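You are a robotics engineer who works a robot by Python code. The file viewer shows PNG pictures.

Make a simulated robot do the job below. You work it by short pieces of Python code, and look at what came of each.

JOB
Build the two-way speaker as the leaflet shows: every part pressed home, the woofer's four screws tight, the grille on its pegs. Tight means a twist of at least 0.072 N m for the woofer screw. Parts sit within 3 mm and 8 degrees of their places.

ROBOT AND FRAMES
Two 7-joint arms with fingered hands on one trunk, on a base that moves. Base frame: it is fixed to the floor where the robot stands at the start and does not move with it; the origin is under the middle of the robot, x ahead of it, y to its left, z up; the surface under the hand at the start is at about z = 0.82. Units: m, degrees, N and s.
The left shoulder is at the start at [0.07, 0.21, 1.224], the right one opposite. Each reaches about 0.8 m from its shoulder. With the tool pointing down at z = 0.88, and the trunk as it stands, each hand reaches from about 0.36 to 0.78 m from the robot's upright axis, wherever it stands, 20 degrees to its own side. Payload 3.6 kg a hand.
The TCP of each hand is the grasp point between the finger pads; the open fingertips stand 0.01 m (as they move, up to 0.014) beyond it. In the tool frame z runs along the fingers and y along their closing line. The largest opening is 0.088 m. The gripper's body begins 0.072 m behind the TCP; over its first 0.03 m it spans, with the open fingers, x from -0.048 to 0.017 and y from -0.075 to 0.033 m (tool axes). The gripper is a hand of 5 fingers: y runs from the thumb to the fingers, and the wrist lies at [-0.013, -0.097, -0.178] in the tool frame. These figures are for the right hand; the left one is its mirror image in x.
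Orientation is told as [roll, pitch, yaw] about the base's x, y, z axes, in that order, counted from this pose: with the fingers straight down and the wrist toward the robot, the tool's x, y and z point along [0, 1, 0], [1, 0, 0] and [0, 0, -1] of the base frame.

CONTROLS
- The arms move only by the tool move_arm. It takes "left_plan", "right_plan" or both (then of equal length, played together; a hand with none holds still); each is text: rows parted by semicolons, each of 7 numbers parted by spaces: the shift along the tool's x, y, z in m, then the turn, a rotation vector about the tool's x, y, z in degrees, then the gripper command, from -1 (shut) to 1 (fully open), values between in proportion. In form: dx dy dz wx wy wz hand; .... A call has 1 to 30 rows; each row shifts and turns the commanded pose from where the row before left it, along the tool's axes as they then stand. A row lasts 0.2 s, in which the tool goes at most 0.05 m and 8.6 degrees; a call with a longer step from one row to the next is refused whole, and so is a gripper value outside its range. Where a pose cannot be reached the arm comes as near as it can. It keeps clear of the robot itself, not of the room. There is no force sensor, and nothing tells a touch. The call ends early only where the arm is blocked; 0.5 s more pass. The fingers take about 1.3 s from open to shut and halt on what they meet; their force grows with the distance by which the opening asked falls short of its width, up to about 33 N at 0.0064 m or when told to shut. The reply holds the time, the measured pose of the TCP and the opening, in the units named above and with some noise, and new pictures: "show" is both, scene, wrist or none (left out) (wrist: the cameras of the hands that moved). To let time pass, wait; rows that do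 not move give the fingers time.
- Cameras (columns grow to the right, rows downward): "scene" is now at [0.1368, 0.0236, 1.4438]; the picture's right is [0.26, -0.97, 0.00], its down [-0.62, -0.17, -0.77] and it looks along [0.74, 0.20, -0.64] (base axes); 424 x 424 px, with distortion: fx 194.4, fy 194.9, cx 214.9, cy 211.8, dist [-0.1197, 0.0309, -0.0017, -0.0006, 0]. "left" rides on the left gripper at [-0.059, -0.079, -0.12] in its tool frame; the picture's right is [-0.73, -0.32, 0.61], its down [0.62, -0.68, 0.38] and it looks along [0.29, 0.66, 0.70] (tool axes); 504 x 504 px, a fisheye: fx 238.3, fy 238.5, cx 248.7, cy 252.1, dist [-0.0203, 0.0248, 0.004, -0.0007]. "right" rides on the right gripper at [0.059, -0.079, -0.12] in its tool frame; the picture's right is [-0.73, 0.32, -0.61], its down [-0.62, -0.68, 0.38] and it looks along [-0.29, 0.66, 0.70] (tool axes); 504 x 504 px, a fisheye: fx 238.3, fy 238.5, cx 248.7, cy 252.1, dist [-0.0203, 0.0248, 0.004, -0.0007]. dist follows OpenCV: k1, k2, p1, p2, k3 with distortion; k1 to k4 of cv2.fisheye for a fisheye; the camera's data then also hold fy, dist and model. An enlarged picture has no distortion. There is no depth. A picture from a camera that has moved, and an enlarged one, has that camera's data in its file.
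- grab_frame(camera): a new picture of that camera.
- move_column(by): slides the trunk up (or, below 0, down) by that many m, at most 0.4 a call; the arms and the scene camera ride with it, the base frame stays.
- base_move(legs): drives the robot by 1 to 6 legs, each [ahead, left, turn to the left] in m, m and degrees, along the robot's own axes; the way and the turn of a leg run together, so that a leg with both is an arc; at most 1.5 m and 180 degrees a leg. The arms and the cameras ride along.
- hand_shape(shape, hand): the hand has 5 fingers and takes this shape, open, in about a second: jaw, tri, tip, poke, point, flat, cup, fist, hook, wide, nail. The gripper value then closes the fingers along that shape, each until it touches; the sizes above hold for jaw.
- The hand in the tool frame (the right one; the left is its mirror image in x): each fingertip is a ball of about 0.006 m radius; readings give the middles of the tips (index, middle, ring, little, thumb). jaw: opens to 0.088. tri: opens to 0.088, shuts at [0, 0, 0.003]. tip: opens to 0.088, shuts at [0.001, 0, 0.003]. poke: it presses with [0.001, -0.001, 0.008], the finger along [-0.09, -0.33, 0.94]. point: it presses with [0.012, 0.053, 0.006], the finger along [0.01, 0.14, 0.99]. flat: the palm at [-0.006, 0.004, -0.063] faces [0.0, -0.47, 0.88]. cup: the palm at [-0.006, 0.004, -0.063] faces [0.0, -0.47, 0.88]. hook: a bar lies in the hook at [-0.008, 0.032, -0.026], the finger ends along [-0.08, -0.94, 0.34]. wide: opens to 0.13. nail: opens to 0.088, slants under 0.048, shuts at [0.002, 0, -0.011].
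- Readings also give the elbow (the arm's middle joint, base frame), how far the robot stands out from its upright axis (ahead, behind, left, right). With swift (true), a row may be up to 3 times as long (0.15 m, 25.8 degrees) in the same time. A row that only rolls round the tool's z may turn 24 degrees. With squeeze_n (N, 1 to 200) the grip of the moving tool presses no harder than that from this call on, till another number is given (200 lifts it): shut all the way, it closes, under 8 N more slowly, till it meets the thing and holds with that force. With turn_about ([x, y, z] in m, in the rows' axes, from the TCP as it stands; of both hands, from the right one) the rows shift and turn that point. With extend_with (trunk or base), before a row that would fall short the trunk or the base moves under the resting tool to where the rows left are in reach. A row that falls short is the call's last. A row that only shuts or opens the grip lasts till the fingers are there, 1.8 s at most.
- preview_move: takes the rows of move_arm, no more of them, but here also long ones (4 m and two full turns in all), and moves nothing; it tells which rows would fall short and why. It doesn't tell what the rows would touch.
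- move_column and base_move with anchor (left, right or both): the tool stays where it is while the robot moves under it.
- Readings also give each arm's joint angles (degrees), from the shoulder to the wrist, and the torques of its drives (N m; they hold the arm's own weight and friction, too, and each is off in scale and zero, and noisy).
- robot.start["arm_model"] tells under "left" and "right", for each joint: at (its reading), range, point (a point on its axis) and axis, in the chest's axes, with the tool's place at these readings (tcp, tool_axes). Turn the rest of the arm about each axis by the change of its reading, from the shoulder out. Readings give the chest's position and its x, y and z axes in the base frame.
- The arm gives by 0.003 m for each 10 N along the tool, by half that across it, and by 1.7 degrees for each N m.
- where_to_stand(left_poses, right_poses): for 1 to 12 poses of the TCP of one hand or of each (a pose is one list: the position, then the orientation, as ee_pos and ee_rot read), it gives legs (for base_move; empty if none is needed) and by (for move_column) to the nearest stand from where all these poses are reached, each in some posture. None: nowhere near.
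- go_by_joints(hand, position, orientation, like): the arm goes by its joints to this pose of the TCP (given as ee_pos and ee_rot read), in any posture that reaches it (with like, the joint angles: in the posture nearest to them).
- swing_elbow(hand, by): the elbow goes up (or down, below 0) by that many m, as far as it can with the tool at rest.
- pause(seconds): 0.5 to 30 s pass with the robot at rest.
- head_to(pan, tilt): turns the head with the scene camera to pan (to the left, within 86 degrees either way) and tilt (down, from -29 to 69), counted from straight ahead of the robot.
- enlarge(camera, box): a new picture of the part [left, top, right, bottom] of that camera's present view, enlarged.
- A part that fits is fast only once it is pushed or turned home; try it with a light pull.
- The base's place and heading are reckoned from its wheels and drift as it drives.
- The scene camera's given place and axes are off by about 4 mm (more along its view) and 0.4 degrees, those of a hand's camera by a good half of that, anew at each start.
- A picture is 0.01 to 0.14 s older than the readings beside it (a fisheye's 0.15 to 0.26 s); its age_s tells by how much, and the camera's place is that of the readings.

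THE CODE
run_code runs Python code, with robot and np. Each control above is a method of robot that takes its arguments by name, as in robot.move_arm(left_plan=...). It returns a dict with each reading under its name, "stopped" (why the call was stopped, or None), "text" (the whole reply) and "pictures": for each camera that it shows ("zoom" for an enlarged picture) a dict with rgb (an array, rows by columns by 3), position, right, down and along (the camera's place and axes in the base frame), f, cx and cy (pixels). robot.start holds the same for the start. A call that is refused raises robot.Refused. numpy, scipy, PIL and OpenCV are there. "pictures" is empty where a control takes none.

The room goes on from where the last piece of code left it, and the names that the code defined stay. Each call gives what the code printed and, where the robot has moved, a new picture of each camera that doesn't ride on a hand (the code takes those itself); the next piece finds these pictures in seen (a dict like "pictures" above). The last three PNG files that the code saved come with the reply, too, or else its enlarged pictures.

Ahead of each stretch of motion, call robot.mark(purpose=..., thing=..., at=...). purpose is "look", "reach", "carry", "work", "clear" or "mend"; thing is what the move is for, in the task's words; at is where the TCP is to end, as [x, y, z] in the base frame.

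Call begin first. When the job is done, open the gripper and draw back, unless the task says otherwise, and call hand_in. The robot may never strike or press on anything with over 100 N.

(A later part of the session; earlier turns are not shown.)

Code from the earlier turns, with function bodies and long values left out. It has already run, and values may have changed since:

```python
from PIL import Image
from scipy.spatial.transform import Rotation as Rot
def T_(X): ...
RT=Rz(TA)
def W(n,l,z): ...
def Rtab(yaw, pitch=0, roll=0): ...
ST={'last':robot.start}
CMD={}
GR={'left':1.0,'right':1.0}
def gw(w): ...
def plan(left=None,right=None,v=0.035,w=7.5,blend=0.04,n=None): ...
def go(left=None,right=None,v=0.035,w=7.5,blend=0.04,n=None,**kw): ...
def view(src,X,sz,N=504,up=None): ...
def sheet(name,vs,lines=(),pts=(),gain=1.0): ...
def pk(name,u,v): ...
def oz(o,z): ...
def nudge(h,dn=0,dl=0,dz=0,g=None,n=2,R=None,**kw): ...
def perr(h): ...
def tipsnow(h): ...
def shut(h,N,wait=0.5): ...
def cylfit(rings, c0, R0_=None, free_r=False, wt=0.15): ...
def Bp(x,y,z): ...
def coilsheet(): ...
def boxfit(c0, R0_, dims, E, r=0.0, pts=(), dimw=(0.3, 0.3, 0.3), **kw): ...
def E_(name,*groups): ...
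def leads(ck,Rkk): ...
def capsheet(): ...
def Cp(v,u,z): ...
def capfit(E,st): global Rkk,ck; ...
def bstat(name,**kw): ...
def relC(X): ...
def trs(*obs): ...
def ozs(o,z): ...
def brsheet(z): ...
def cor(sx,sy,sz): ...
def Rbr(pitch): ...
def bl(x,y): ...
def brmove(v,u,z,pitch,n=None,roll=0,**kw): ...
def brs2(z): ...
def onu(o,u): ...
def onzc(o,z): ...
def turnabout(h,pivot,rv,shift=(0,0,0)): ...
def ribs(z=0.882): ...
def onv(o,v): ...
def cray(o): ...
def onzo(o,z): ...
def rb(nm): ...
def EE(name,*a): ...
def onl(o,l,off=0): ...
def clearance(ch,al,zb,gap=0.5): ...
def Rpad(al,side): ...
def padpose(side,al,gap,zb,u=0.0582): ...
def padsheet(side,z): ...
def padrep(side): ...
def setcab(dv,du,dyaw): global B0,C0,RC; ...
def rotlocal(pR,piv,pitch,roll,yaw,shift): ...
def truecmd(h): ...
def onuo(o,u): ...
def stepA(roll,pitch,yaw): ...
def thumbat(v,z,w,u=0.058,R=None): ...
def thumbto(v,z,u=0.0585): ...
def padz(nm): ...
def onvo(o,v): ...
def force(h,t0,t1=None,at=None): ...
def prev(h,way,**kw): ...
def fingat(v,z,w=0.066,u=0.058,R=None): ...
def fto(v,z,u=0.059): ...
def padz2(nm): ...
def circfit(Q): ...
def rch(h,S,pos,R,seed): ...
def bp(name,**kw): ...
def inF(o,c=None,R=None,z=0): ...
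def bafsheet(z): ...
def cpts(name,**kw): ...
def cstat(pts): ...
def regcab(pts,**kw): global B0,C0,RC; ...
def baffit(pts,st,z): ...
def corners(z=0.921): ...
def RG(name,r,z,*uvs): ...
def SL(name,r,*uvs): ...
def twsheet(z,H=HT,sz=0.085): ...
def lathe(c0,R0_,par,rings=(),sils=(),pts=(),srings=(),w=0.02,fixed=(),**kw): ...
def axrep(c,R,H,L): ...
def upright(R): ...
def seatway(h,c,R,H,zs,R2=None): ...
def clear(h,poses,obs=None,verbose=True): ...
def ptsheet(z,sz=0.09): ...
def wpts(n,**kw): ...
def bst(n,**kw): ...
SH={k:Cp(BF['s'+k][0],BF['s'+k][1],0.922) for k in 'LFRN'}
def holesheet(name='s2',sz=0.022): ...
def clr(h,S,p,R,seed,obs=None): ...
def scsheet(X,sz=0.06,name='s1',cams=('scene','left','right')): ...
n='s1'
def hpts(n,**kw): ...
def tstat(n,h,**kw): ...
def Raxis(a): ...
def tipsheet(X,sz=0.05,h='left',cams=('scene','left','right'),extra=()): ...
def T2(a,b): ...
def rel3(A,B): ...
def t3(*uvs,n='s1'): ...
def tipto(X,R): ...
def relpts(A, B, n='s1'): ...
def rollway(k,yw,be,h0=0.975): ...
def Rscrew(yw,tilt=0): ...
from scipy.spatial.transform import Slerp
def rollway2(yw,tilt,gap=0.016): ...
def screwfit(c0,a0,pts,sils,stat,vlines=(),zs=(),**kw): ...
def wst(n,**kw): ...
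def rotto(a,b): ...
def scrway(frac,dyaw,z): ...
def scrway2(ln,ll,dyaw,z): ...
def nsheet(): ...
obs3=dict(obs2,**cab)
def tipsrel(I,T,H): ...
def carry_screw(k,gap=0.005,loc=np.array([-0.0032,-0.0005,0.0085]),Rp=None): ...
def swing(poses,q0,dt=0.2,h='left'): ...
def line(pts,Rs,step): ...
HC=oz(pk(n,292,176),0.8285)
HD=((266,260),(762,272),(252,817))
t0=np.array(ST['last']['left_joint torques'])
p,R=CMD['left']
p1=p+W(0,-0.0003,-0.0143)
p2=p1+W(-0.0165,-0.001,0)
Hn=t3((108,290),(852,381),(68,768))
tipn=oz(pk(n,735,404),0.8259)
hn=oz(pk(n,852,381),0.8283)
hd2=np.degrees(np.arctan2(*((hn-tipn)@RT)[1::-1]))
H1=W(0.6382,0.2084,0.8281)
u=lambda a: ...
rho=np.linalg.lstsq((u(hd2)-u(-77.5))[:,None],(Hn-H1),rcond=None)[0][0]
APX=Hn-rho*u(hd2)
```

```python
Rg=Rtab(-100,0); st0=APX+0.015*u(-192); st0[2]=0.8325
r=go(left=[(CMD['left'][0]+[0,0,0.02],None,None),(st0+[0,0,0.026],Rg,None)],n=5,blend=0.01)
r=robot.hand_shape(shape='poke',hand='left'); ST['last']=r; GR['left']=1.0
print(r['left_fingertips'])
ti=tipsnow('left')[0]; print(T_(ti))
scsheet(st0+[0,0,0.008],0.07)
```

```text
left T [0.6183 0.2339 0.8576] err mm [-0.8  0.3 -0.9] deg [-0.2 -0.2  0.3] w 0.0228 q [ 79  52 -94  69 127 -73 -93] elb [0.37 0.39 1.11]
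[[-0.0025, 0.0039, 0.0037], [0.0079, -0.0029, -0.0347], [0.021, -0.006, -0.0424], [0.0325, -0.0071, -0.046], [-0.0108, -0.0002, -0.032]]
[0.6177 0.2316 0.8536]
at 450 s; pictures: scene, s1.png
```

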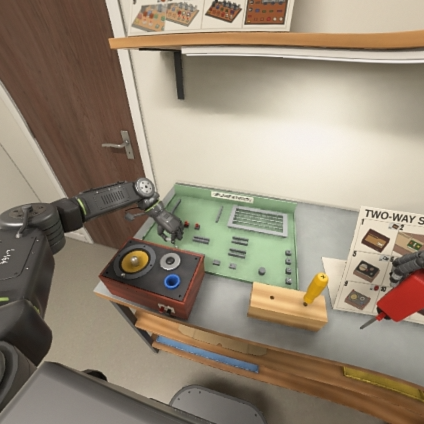

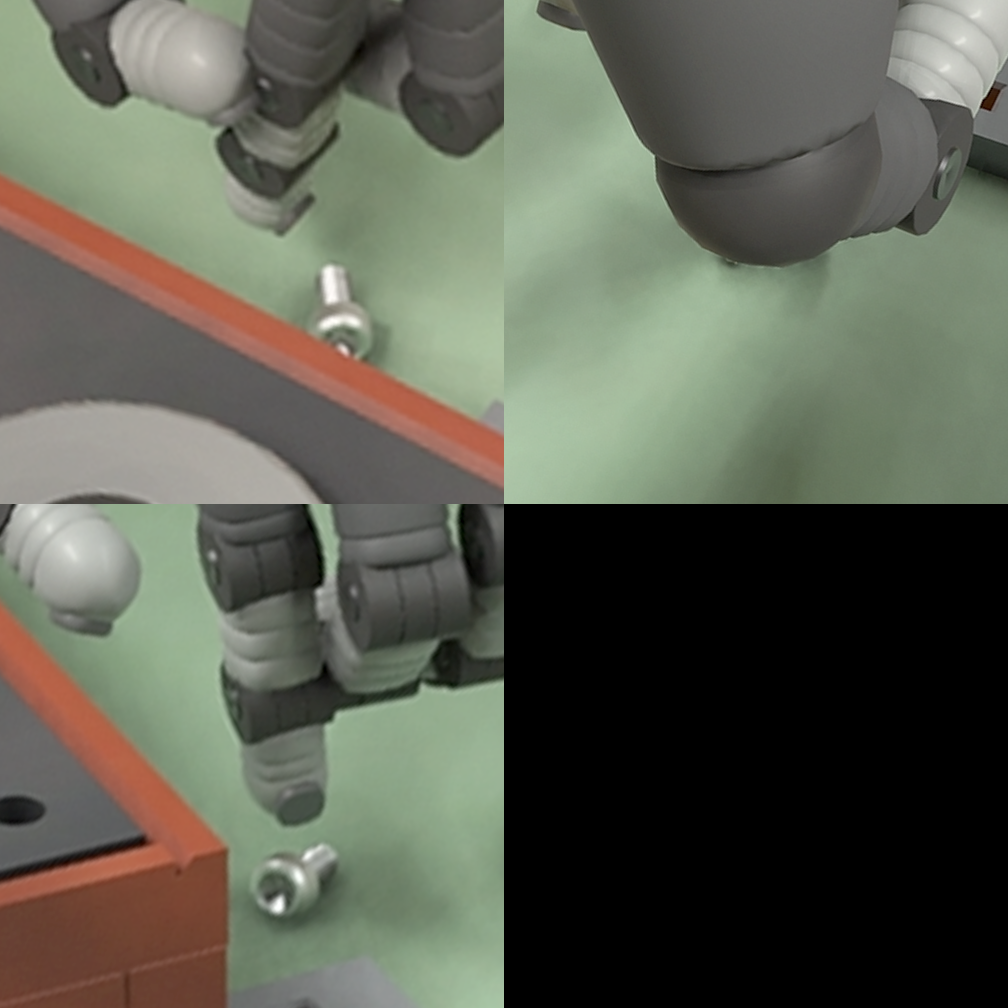

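```python
di=relpts(((266,195),(285,773)),((341,330),(288,884)))
ballnow=Hn+di; print(T_(ballnow),T_(ti))
offp=CMD['left'][0]-ballnow   # command = ball + offp
def arc(a0,a1,r_=0.015,z=0.8322,N=6): return [(np.r_[(APX+r_*u(a))[:2],z]+offp,None,None) for a in np.linspace(a0,a1,N)]
t0=np.array(ST['last']['left_joint torques'])
r=go(left=arc(-192,-192,N=1),n=4); print(force('left',t0),r['left_fingertips'])
scsheet(APX+W(-0.008,-0.006,0.002),0.06,cams=('scene','right'))
```

```text
rel (n,l,z) mm [10.03 19.76  5.38] res 0.7 ref [0.6165 0.2166 0.828 ]
[0.6268 0.2369 0.8333] [0.6177 0.2316 0.8536]
left T [0.6117 0.231  0.8564] err mm [ 0.1  0.7 -1. ] deg [-0.2 -0.2  0.3] w 0.0001 q [ 78  53 -94  72 126 -72 -92] elb [0.36 0.39 1.11]
(array([-0.5, -0.5, -0.4]), array([-0.15,  0.1 ,  0.02, -0.1 ,  0.04, -0.01, -0.04])) [[-0.0017, -0.0001, 0.0024], [0.0078, -0.003, -0.0396], [0.0217, -0.0068, -0.0453], [0.0313, -0.007, -0.0519], [-0.0054, -0.0015, -0.0342]]
at 452 s; pictures: scene, s1.png
```

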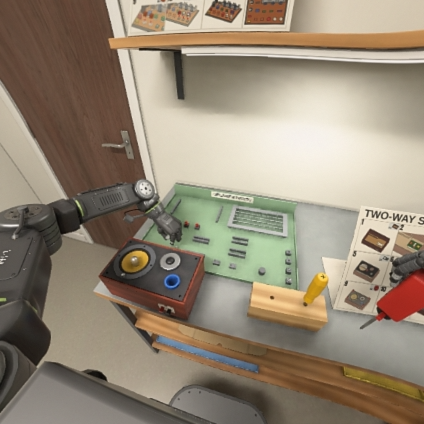

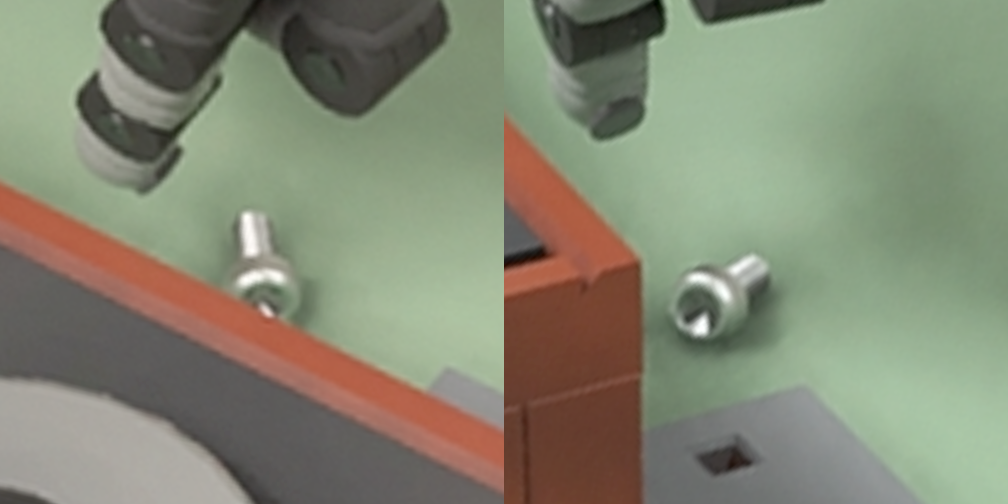

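```python
di=relpts(((126,146),(598,88)),((264,287),(708,302)))
ti=tipsnow('left')[0]; print(T_(Hn+di),T_(ti))
```

```text
rel (n,l,z) mm [-7.22 14.23 23.43] res 0.1 ref [0.6156 0.2161 0.8289]
[0.6095 0.2313 0.8513] [0.6124 0.2313 0.8547]
at 452 s; pictures: none, as the robot has not moved
```

```python
ballnow=W(0.6108,0.2313,0.8528); offp=CMD['left'][0]-ballnow
r=go(left=arc(-192,-192,N=1),n=4); print(force('left',t0))
v0=[view(c_,APX+W(-0.008,-0.006,0.002),0.06) for c_ in ('scene','right')]
r=go(left=arc(-180,-110),n=9,blend=0.003); print(force('left',t0))
sheet('s1',v0+[view(c_,APX+W(-0.003,-0.01,0.002),0.06) for c_ in ('scene','right')],gain=1.3)
```

```text
left T [0.6195 0.232  0.8368] err mm [-0.4 -0.6 -0. ] deg [-0.2 -0.1  0.3] w 0.0001 q [ 76  51 -94  67 126 -72 -95] elb [0.37 0.38 1.1 ]
(array([-0.3, -0.2, -0.9]), array([-0.  , -0.09,  0.08,  0.08, -0.02, -0.03, -0.04]))
left T [0.6287 0.2156 0.8373] err mm [-0.7  0.2  0.5] deg [-0.2 -0.1  0.3] w 0.0001 q [ 77  48 -96  66 128 -71 -94] elb [0.38 0.37 1.1 ]
(array([-0.3,  0. ,  0.5]), array([ 0.67, -0.85, -0.29, -0.19, -0.04, -0.07, -0.05]))
at 455 s; pictures: scene, s1.png
```

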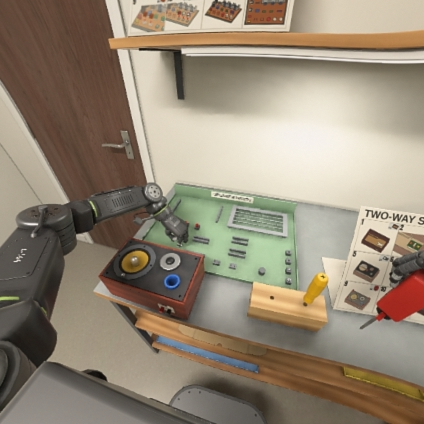

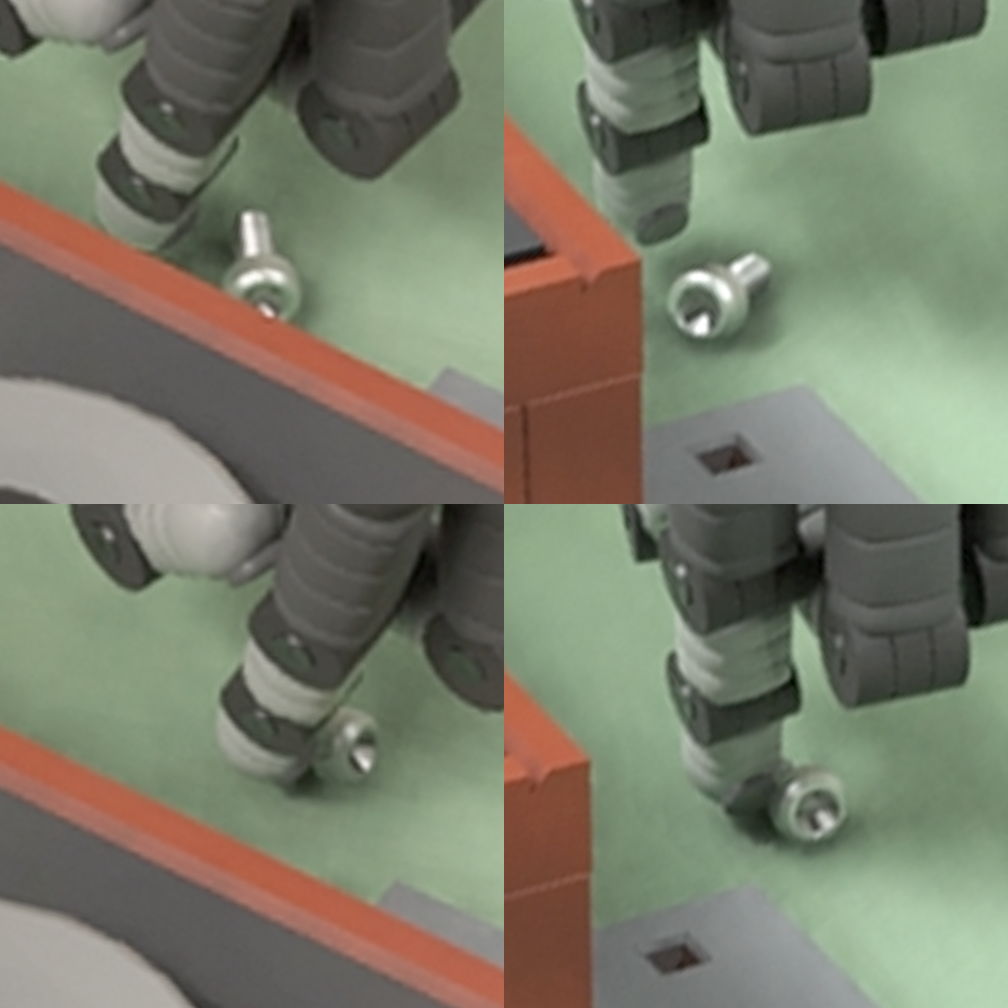

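```python
Hm=t3((350,742),(808,803)); print(np.degrees(np.arctan2(*((Hm-APX)@RT)[1::-1])),np.linalg.norm((Hm-APX)[:2]))
r=go(left=arc(-100,-33),n=9,blend=0.003)
r=go(left=[(CMD['left'][0]+u(-123)*0.003,None,None),(CMD['left'][0]+u(-123)*0.003+[0,0,0.026],None,None)],n=4,blend=0.002)
scsheet(APX+W(0.013,-0.004,0.0),0.05)
```

```text
[0.6316 0.2073 0.8292] [1.8 1.8]
-95.49476425296909 0.02331979934354432
left T [0.6457 0.2206 0.8372] err mm [-1.4 -0.7  0.4] deg [-0.2 -0.2  0.3] w 0.0001 q [ 77  44 -94  58 128 -74 -97] elb [0.39 0.36 1.1 ]
left T [0.644  0.2197 0.8625] err mm [-1.5  0.9 -0.3] deg [-0.2 -0.2  0.3] w 0.0001 q [ 79  46 -94  62 127 -76 -94] elb [0.39 0.36 1.11]
at 459 s; pictures: scene, s1.png
```

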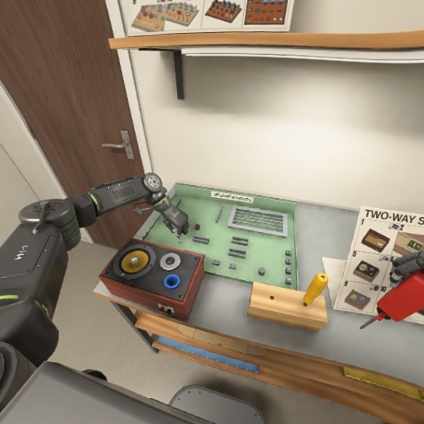

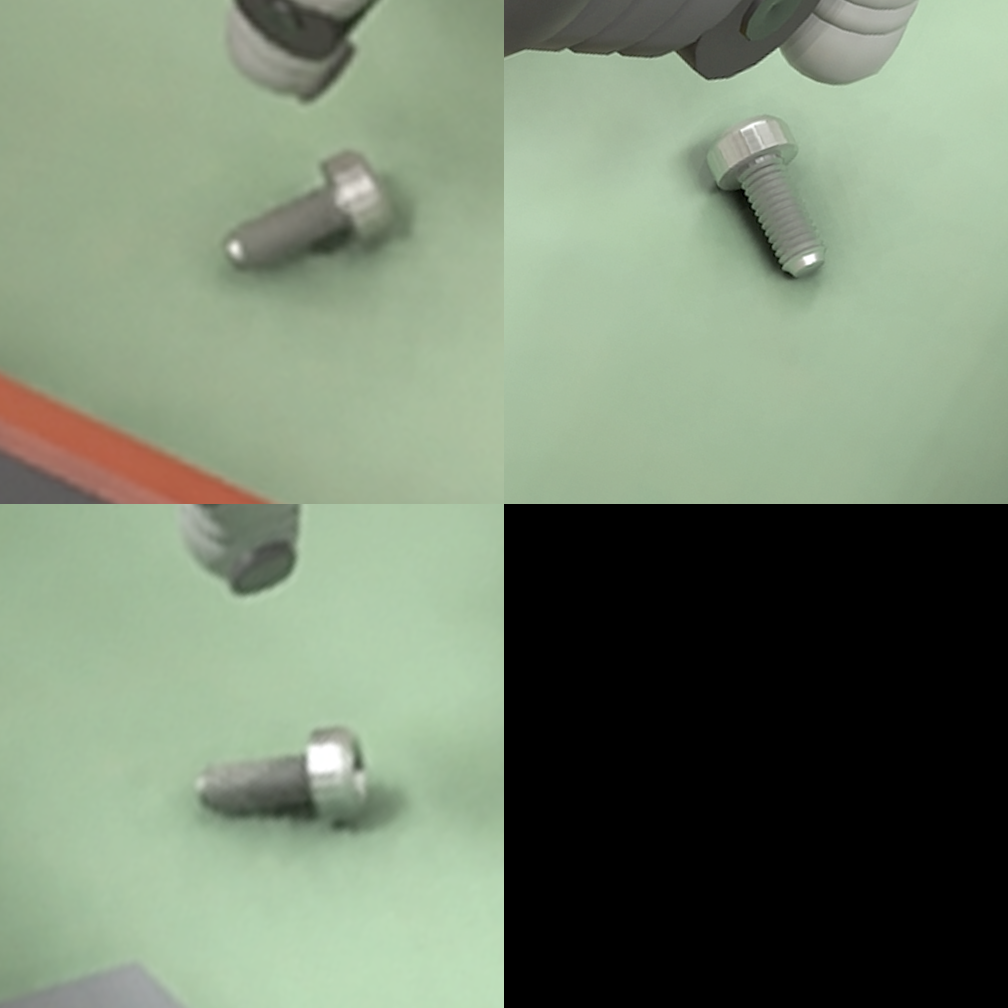

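```python
tipL=t3((235,250),(808,264),(198,787)); nk=t3((335,206),(757,168),(308,783))
for a,b in (((235,250),(335,206)),((808,264),(757,168))):
    print(np.degrees(np.arctan2(*((oz(pk(n,*b),0.8281)-oz(pk(n,*a),0.8261))@RT)[1::-1])))
a_=(nk-tipL)/np.linalg.norm(nk-tipL); HC=nk+a_*0.0016; print(a_@RT,T_(HC))
for yw in (-108,-113,-118,-123): print(yw,prev('left',[(HC+[0,0,0.02],Rtab(yw,3),None),(HC+[0,0,-0.011],Rtab(yw,3),None)])[:200])
```

```text
[0.641  0.2246 0.8256] [0.9 1.1 2. ]
[0.6501 0.2182 0.8272] [0.8 1.6 2.4]
-36.2244295352198
-34.122478338373696
[ 0.8141 -0.5643  0.1369] [0.6514 0.2173 0.8274]
-108 every row is in reach
-113 every row is in reach
-118 left hand would fall short: row 2, 3 (row 2: joint 5, 6 at its end (1 is at the shoulder); short by 0.005 m and 3.0 degrees; no clear posture reaches the last pose from here; it does with the base 0.1
-123 left hand would fall short: row 3, 4 (row 3: joint 5, 6 at its end (1 is at the shoulder); short by 0.02 m and 7.0 degrees; no clear posture reaches the last pose from here; it does with the base 0.1
at 459 s; pictures: scene
```

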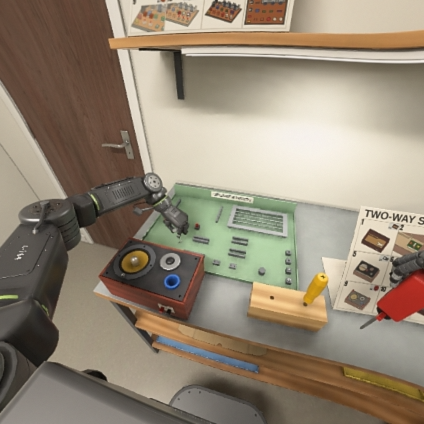

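```python
A_=arc(-76,-38,r_=0.021,z=0.8315,N=5)
r=go(left=[(A_[0][0]+[0,0,0.015],None,None),A_[0]],n=5,blend=0.004)
r=go(left=A_[1:],n=6,blend=0.003)
r=go(left=[(CMD['left'][0]+u(-125)*0.003,None,None),(CMD['left'][0]+u(-125)*0.003+[0,0,0.032],None,None)],n=4,blend=0.002)
scsheet(APX+W(0.015,-0.003,0.0),0.05)
```

```text
left T [0.6391 0.2088 0.8345] err mm [-0.5 -0.3 -1.6] deg [-0.2 -0.1  0.3] w 0.0001 q [ 76  45 -93  62 126 -72 -94] elb [0.39 0.36 1.1 ]
left T [0.6504 0.2162 0.8349] err mm [-0.7 -0.3 -1.2] deg [-0.4 -0.2  0.2] w 0.0001 q [ 76  43 -92  56 127 -75 -97] elb [0.4  0.35 1.09]
left T [0.6495 0.2142 0.8678] err mm [ 0.1  0.1 -0.3] deg [-0.4 -0.3  0.2] w 0.0001 q [ 80  45 -94  61 127 -76 -94] elb [0.39 0.36 1.11]
at 463 s; pictures: scene, s1.png
```

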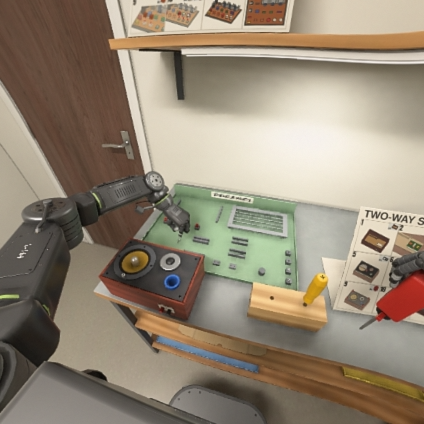

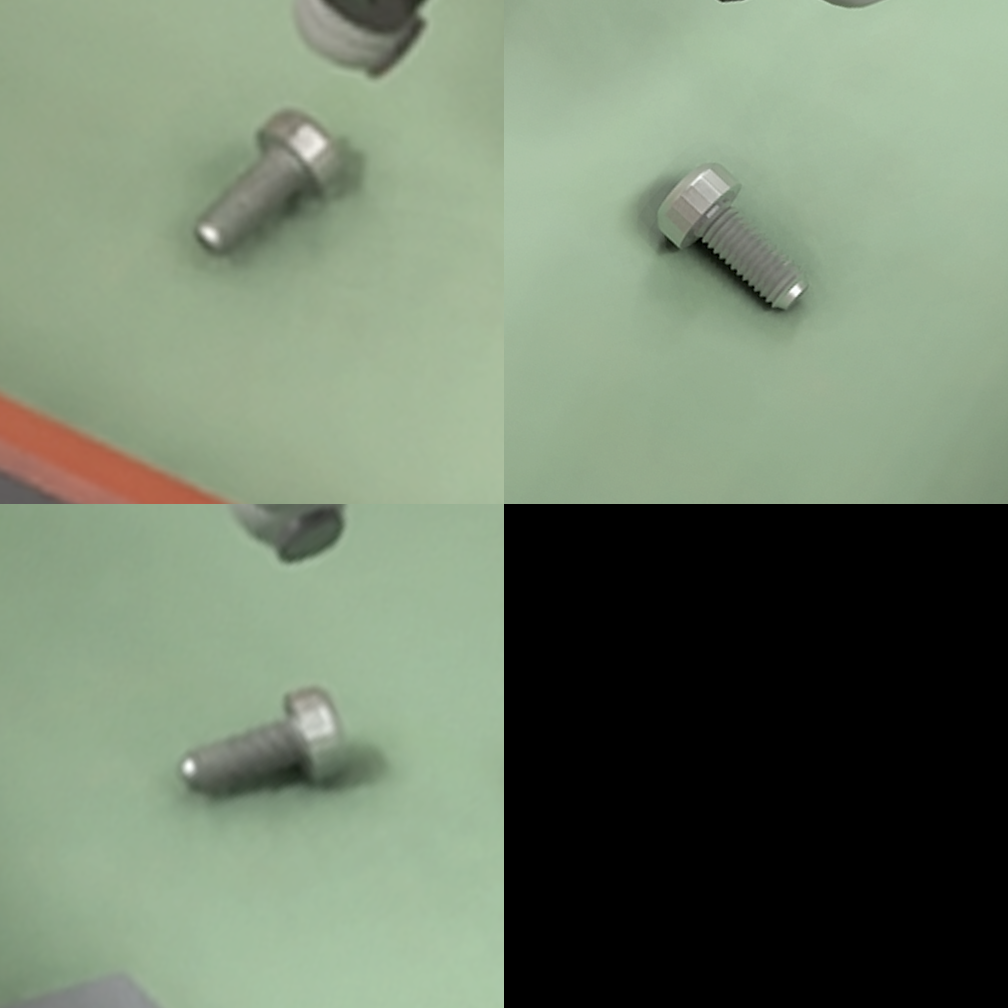

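```python
tipL=t3((209,237),(793,295),(189,768)); nk=t3((288,165),(708,217),(297,738))
hs=[np.degrees(np.arctan2(*((oz(pk(n,*b),0.8281)-oz(pk(n,*a),0.8261))@RT)[1::-1])) for a,b in (((209,237),(288,165)),((793,295),(708,217)))]; print(hs)
hdg=np.mean(hs); a_=u(hdg)*0.985+[0,0,0.172]; HC=oz(pk(n,708,217),0.8281)+a_*0.0016; print(T_(HC))
r=robot.hand_shape(shape='nail',hand='left'); ST['last']=r; GR['left']=1.0
Rg=Rtab(hdg-90,3); tl=np.array([-0.0025,-0.0002,-0.0113])
tg=HC+[0,0,0.012]-Rg@tl
r=go(left=[(tg+[0,0,0.022],Rg,gw(0.030)),(tg+[0,0,0.008],Rg,gw(0.019)),(tg,Rg,gw(0.016))],n=10,blend=0.002,squeeze_n=200)
t0=np.array(ST['last']['left_joint torques']); print(r['left_fingertips'])
scsheet(HC+[0,0,0.005],0.05)
```

```text
[0.6433 0.2289 0.8255] [1.  0.5 1.4]
[0.6543 0.2264 0.8273] [0.9 0.7 1.6]
[np.float64(-13.59865467199496), np.float64(-12.6680288165254)]
[0.6563 0.2263 0.8284]
left T [0.6593 0.2257 0.8276] err mm [ 0.7  0.8 -1.5] deg [-0.  -0.2  0.1] w 0.0162 q [  76   38  -97   44  134  -80 -108] elb [0.41 0.33 1.09]
[[-0.0026, 0.0114, -0.011], [0.0084, -0.0032, -0.0402], [0.0217, -0.0068, -0.0453], [0.0313, -0.007, -0.0519], [-0.0021, -0.0143, -0.0119]]
at 467 s; pictures: scene, s1.png
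```

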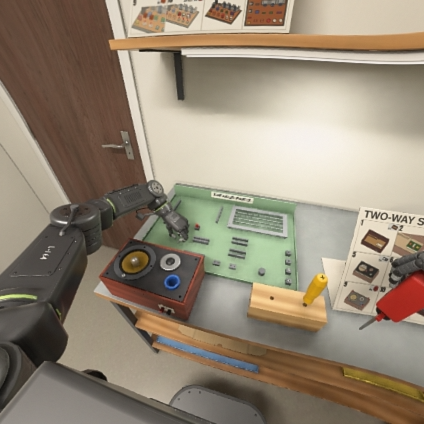

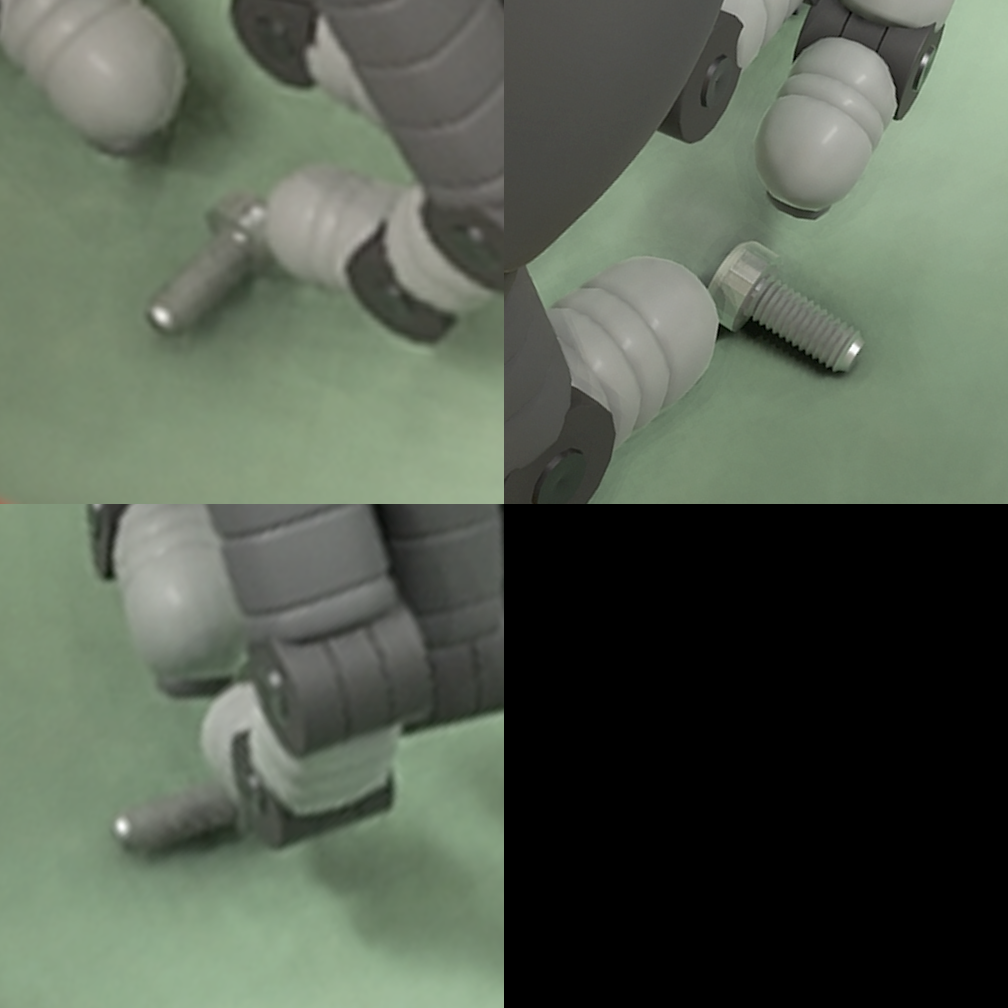

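```python
TPo=((160,318),(853,356),(121,828))
di=relpts(((325,225),(813,153),(260,742)),TPo); dt=relpts(((117,78),(650,326),(190,608)),TPo)
m=(di+dt)/2-a_*0.0136; print('tips mid rel band centre (tool)',m@Rg*1000, m@RT*1000)
```

```text
rel (n,l,z) mm [  8.72 -13.25  13.55] res 0.5 ref [0.6441 0.2295 0.825 ]
rel (n,l,z) mm [15.35 13.89 13.85] res 0.4 ref [0.6441 0.2295 0.825 ]
tips mid rel band centre (tool) [ -1.7491  -2.452  -11.5038] [-1.0102  3.3683 11.3597]
at 467 s; pictures: none, as the robot has not moved
```

```python
p=CMD['left'][0]; dd=-m*[1,1,0]+(Rg@np.array([-0.0007,0.0003,0]))*[1,1,0]
r=go(left=[(p+dd+[0,0,-0.003],None,None),(p+dd+[0,0,-0.0082],None,None)],n=4,blend=0.001)
print(force('left',t0))
scsheet(HC+[0,0,0.002],0.045)
```

```text
left T [0.6578 0.2224 0.8197] err mm [-1.   0.9 -1.2] deg [-0.  -0.1  0.1] w 0.0156 q [  75   37  -96   43  134  -80 -108] elb [0.41 0.32 1.08]
(array([-0.4,  0.3,  0.5]), array([-0.38, -0.26,  0.15, -0.53,  0.05, -0.07, -0.1 ]))
at 468 s; pictures: scene, s1.png
```

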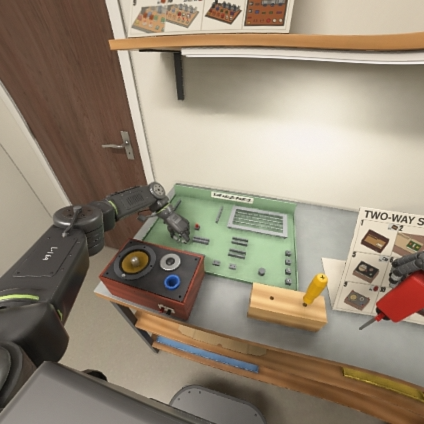

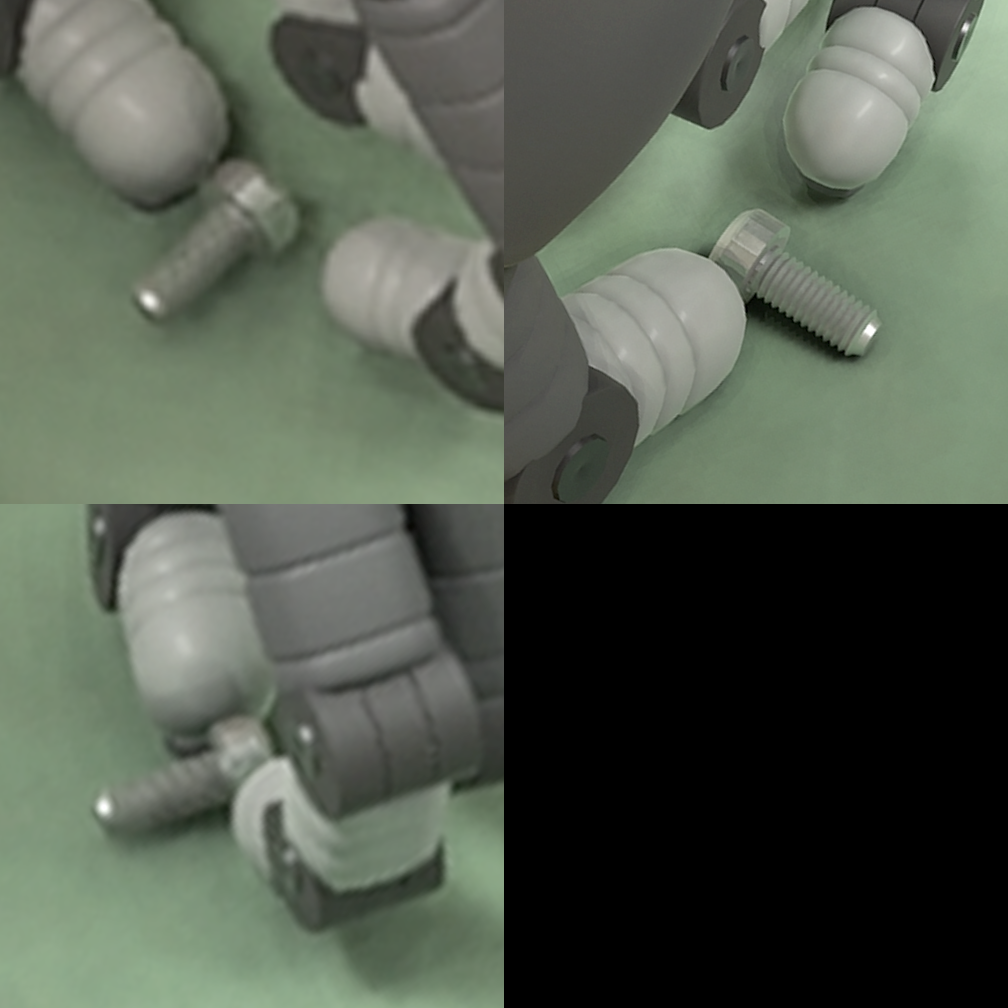

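```python
TPo=((148,301),(869,337),(103,810))
di=relpts(((386,280),(845,128),(297,820)),TPo); dt=relpts(((152,125),(670,325),(203,668)),TPo)
m=(di+dt)/2-a_*0.0136; print('tips mid rel band centre (tool)',m@Rg*1000, m@RT*1000)
```

```text
rel (n,l,z) mm [  8.87 -19.12   5.81] res 0.3 ref [0.6436 0.229  0.8255]
rel (n,l,z) mm [15.01  8.78  5.31] res 0.5 ref [0.6436 0.229  0.8255]
tips mid rel band centre (tool) [-0.5929  2.4851 -3.0943] [-1.1045 -2.1244  3.2201]
at 468 s; pictures: none, as the robot has not moved
```

```python
p=CMD['left'][0]; dd=(Rg@np.array([0,-0.002,0]))*[1,1,0]
r=go(left=[(p+dd,None,None),(p+dd+[0,0,-0.0018],None,None)],n=3,blend=0.0005)
print(force('left',t0))
shut('left',5,wait=0.5); print(force('left',t0))
v0=[view(c_,HC+[0,0,0.002],0.04) for c_ in ('scene','left')]
r=nudge('left',dz=0.009,n=4); print(r['left_fingertips'],r['left_width'])
sheet('s1',v0+[view(c_,HC+[0,0,0.008],0.04) for c_ in ('scene','left')],gain=1.3)
```

```text
left T [0.6585 0.2243 0.8195] err mm [-0.7  0.8  0.4] deg [ 0.1 -0.2  0.1] w 0.0162 q [  75   36  -96   42  134  -80 -108] elb [0.42 0.32 1.09]
(array([ 0.1,  0.4, -2.6]), array([-0.25, -0.08, -0.02, -0.4 ,  0.06, -0.03, -0.05]))
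width 0.0052 [[-0.0036, 0.0061, -0.0116], [0.0067, -0.0027, -0.0442], [-0.0019, -0.0107, -0.0123]]
(array([-0.4, -0.1, -1.3]), array([ 0.05,  0.13, -0.21, -0.05,  0.05, -0.01, -0.05]))
left T [0.6585 0.2252 0.8268] err mm [-0.8  1.8 -1.3] deg [-0.  -0.2  0.1] w 0.0026 q [  76   38  -96   44  133  -80 -107] elb [0.41 0.33 1.09]
[[-0.0035, 0.006, -0.011], [0.0074, -0.0019, -0.048], [0.0209, -0.0041, -0.054], [0.031, -0.0043, -0.0583], [-0.0017, -0.0103, -0.0119]] 0.0026
at 472 s; pictures: scene, s1.png
```

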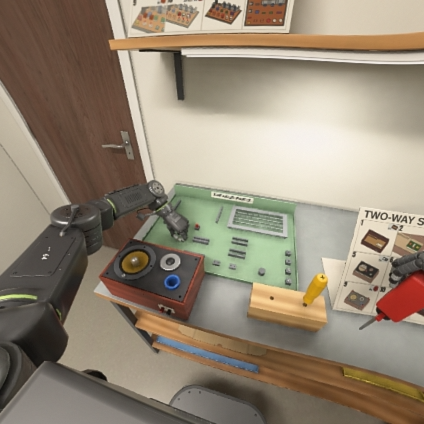

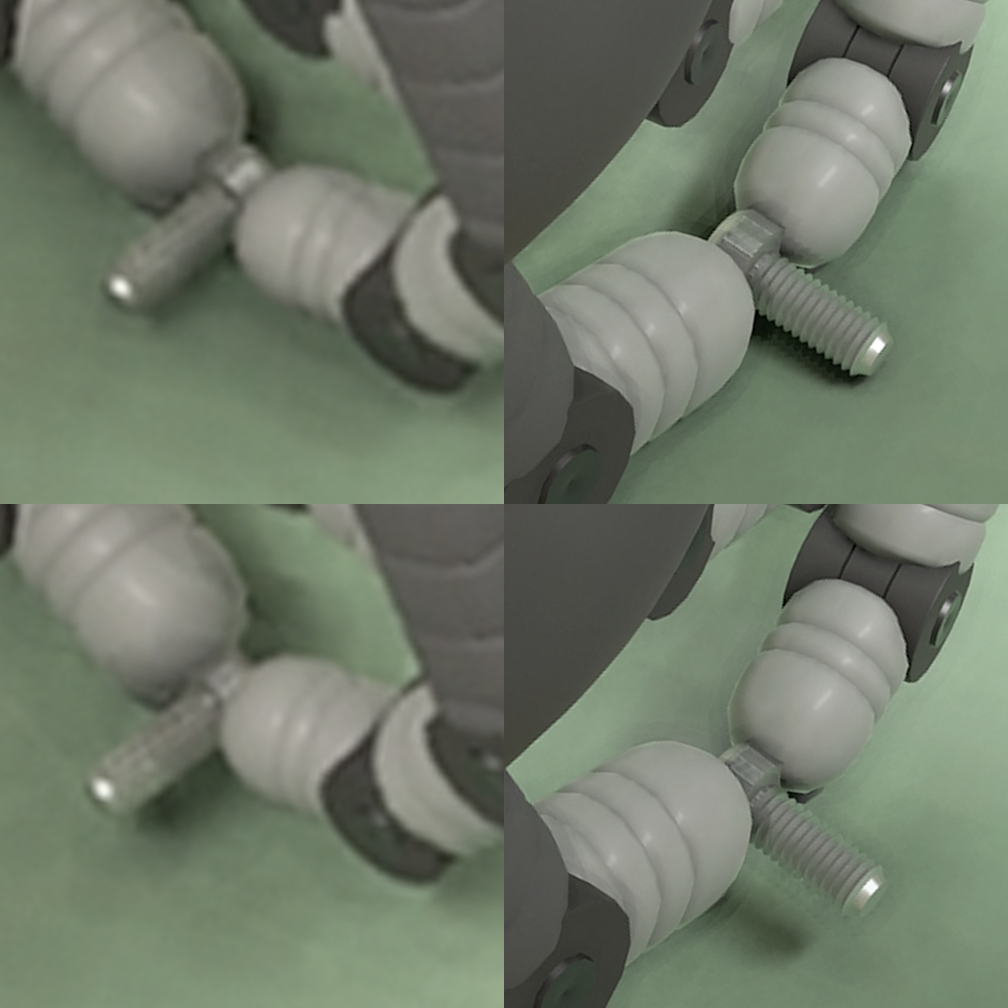

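```python
p,R=CMD['left']; TIPL=np.array([-0.0175,-0.001,-0.0065]); AXL=np.array([1,0,0.])
def Rvert(yw,lean): return Rtab(yw,0,90-lean)
def wayL(yw,lean,gap=0.012):
    R2_=Rvert(yw,lean); X_=SH['L']+[0,0,gap]-R2_@TIPL; sl=Slerp([0,1],Rot.from_matrix([R,R2_]))
    return [(p+W(-0.003,0.005,0.05),sl(0.1).as_matrix(),None),(W(0.62,0.27,0.955),sl(0.38).as_matrix(),None),(W(0.54,0.325,0.985),sl(0.7).as_matrix(),None),(X_+[0,0,0.012],R2_,None),(X_,R2_,None)]
obsN=dict(obs3,sN=((0.416,0.268,0.9),(0.428,0.28,0.932)))
for yw,lean in ((-105,7),(-110,7),(-105,4),(-100,7)):
    way=wayL(yw,lean); print(yw,lean,prev('left',way+[(way[-1][0]-[0,0,0.02],way[-1][1],None)])[:150])
way=wayL(-105,7); PS=plan(left=way,v=0.012,w=2.5,blend=0.03); print(len(PS['left']),clear('left',PS['left'],obsN))
print(swing([(a,b) for a,b,_ in PS['left']],ST['last']['left_joint angles'])[0][[10,20,30,-1]])
```

```text
-105 7 every row is in reach
-110 7 every row is in reach
-105 4 every row is in reach
-100 7 every row is in reach
37 ({'yellow': (np.float64(0.402), 'palm'), 'leaflet': (np.float64(0.485), 'palm'), 'block': (np.float64(0.295), 'palm'), 'cab': (np.float64(0.018), 'palm'), 'plug': (np.float64(0.063), 'palm'), 'sN': (np.float64(0.051), 'palm')}, array([ -25.,   33.,   41.,  110.,  122.,  -75., -157.]), array([0.08, 0.34, 0.92]))
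[[-0.   -0.11  0.51]
 [-0.13 -0.09  0.7 ]
 [-0.08 -1.42 -0.37]
 [ 0.08 -1.97 -0.88]]
at 472 s; pictures: scene
```

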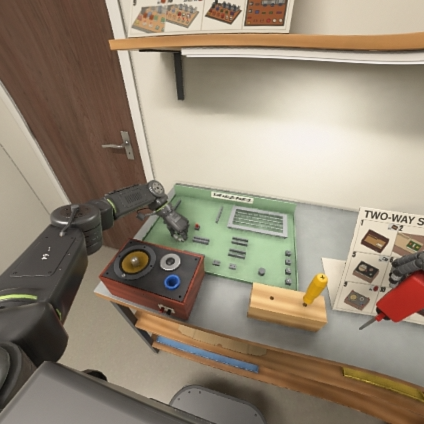

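```python
import inspect
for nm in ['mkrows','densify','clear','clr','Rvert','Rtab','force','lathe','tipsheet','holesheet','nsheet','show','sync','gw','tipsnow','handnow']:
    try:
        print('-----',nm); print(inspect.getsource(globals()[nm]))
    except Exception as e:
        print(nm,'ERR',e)
print(TIPL, T_(CMD['left'][0]), T_(CMD['right'][0]), GR)
print(ST['last']['text'][:1500])
r=robot.grab_frame(camera='scene'); Image.fromarray(r['pictures']['scene']['rgb']).resize((848,848)).save('sc.png')
scsheet(CMD['left'][0],0.07)
```

```text
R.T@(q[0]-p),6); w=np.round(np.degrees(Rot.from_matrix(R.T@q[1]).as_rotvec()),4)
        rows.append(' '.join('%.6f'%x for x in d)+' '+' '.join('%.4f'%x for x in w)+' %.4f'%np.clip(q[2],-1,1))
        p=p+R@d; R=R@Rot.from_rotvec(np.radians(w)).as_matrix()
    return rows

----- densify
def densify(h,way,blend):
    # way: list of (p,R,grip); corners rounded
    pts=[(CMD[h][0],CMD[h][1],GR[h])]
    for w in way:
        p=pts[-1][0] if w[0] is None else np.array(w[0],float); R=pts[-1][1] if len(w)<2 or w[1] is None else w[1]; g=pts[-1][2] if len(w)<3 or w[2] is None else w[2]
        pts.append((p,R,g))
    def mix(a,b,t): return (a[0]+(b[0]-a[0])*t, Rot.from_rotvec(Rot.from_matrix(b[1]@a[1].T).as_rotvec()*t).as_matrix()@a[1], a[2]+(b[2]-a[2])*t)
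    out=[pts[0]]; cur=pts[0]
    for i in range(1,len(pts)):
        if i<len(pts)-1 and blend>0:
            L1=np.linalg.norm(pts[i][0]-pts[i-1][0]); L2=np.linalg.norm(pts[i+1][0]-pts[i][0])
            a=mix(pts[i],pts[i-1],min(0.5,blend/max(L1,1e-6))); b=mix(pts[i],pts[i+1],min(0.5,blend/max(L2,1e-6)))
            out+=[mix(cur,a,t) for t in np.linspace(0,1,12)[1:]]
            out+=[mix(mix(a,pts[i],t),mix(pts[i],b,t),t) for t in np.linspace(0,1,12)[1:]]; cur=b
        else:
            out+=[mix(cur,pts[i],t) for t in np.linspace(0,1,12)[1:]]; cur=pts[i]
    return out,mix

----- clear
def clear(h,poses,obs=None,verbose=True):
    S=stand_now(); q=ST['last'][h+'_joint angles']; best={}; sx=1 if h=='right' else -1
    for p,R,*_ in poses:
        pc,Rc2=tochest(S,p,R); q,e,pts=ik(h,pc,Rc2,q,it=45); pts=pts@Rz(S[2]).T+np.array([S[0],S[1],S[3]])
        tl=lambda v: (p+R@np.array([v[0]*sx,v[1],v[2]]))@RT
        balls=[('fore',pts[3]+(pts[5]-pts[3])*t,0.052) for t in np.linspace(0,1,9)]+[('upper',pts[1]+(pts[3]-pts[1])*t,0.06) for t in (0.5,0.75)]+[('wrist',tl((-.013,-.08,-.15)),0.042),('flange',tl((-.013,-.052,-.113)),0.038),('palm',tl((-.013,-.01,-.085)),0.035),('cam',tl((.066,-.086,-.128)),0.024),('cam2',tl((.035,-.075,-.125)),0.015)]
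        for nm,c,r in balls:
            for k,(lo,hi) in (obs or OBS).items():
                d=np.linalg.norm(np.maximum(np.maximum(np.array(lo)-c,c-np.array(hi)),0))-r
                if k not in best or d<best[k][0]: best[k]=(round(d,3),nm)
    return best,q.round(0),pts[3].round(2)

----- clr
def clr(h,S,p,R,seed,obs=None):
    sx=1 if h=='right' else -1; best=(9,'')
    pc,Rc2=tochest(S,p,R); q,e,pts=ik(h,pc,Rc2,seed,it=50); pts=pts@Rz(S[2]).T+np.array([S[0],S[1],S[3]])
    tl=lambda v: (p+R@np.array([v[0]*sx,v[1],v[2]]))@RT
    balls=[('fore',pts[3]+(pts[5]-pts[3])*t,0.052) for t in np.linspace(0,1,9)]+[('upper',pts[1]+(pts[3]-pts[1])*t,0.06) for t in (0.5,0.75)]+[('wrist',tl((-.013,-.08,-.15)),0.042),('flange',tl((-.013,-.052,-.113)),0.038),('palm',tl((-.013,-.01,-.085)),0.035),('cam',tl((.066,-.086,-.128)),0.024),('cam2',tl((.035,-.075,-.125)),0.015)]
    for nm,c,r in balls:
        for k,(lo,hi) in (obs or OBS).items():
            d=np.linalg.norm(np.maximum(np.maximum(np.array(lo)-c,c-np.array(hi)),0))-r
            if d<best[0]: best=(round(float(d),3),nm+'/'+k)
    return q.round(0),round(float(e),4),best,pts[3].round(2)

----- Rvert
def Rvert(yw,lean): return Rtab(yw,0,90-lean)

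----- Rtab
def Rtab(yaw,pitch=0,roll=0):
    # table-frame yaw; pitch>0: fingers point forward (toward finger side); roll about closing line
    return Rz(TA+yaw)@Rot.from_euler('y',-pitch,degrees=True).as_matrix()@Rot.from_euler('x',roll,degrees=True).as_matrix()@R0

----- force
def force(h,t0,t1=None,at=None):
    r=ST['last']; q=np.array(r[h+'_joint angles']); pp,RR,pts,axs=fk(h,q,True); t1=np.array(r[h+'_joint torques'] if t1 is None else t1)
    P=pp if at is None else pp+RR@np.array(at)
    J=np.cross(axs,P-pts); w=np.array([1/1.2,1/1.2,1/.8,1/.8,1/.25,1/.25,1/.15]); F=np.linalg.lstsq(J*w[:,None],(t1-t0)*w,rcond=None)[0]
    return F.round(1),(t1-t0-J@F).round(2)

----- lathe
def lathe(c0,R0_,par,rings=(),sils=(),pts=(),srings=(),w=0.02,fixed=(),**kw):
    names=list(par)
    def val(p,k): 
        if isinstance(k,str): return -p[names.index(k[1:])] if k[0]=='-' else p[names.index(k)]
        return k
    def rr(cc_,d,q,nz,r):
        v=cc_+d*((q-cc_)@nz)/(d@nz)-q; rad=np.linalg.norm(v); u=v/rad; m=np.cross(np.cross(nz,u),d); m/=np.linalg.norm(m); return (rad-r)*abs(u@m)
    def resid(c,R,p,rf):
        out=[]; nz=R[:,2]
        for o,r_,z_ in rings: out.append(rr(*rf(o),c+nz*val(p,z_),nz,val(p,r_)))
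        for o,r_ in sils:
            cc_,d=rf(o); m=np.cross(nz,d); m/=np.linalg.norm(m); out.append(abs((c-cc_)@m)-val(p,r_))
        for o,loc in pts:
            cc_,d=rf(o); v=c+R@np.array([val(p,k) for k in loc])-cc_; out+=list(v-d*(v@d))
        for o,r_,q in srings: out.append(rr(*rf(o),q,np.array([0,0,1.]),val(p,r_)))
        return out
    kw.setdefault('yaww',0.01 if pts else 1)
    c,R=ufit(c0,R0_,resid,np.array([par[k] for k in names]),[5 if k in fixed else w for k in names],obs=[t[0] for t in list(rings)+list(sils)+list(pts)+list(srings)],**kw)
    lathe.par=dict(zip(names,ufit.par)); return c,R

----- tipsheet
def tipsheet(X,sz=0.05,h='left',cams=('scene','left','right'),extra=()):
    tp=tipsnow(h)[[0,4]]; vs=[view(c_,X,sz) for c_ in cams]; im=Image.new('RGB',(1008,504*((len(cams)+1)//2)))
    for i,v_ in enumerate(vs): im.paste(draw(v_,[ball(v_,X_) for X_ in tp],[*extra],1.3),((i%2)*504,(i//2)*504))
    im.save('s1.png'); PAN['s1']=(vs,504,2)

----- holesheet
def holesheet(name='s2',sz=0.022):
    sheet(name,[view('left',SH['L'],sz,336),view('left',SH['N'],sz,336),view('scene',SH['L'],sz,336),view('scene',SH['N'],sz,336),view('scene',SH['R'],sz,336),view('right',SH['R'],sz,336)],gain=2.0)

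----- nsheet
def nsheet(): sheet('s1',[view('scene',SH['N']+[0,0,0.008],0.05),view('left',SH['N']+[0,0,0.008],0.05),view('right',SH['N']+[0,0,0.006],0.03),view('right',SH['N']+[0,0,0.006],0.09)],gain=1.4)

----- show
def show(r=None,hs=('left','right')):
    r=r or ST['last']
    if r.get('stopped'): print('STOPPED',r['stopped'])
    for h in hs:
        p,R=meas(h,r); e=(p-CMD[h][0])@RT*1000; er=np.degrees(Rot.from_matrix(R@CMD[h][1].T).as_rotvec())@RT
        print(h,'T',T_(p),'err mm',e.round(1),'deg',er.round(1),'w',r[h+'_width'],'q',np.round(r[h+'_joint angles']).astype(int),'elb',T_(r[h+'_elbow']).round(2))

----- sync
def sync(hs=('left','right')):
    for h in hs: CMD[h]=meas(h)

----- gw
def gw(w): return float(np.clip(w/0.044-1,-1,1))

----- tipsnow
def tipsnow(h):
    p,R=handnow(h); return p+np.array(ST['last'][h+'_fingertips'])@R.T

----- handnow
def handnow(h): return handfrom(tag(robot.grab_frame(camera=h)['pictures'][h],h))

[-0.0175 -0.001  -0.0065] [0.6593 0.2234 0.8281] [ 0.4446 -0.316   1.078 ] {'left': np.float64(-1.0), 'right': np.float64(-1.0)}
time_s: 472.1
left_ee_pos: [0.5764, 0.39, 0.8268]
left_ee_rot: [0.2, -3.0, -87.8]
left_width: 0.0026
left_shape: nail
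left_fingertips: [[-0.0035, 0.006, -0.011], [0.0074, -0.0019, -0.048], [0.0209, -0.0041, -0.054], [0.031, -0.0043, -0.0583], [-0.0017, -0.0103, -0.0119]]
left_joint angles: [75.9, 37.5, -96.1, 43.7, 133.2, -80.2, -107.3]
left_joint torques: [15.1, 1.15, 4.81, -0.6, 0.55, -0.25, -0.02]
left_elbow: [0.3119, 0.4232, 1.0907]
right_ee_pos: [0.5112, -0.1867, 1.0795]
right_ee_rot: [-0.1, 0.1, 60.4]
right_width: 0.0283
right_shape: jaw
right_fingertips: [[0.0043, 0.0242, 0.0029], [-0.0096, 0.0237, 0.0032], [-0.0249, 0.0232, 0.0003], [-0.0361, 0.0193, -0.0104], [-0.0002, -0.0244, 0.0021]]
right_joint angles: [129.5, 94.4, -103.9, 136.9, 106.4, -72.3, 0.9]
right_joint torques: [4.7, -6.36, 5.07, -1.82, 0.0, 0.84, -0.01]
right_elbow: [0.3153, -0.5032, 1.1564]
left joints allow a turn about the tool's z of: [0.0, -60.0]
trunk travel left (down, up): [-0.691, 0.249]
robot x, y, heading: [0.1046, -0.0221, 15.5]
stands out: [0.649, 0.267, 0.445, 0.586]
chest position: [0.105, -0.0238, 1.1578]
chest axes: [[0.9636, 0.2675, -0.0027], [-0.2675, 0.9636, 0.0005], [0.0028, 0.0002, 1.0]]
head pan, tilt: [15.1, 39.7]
at 472 s; pictures: sc.png, s1.png
```

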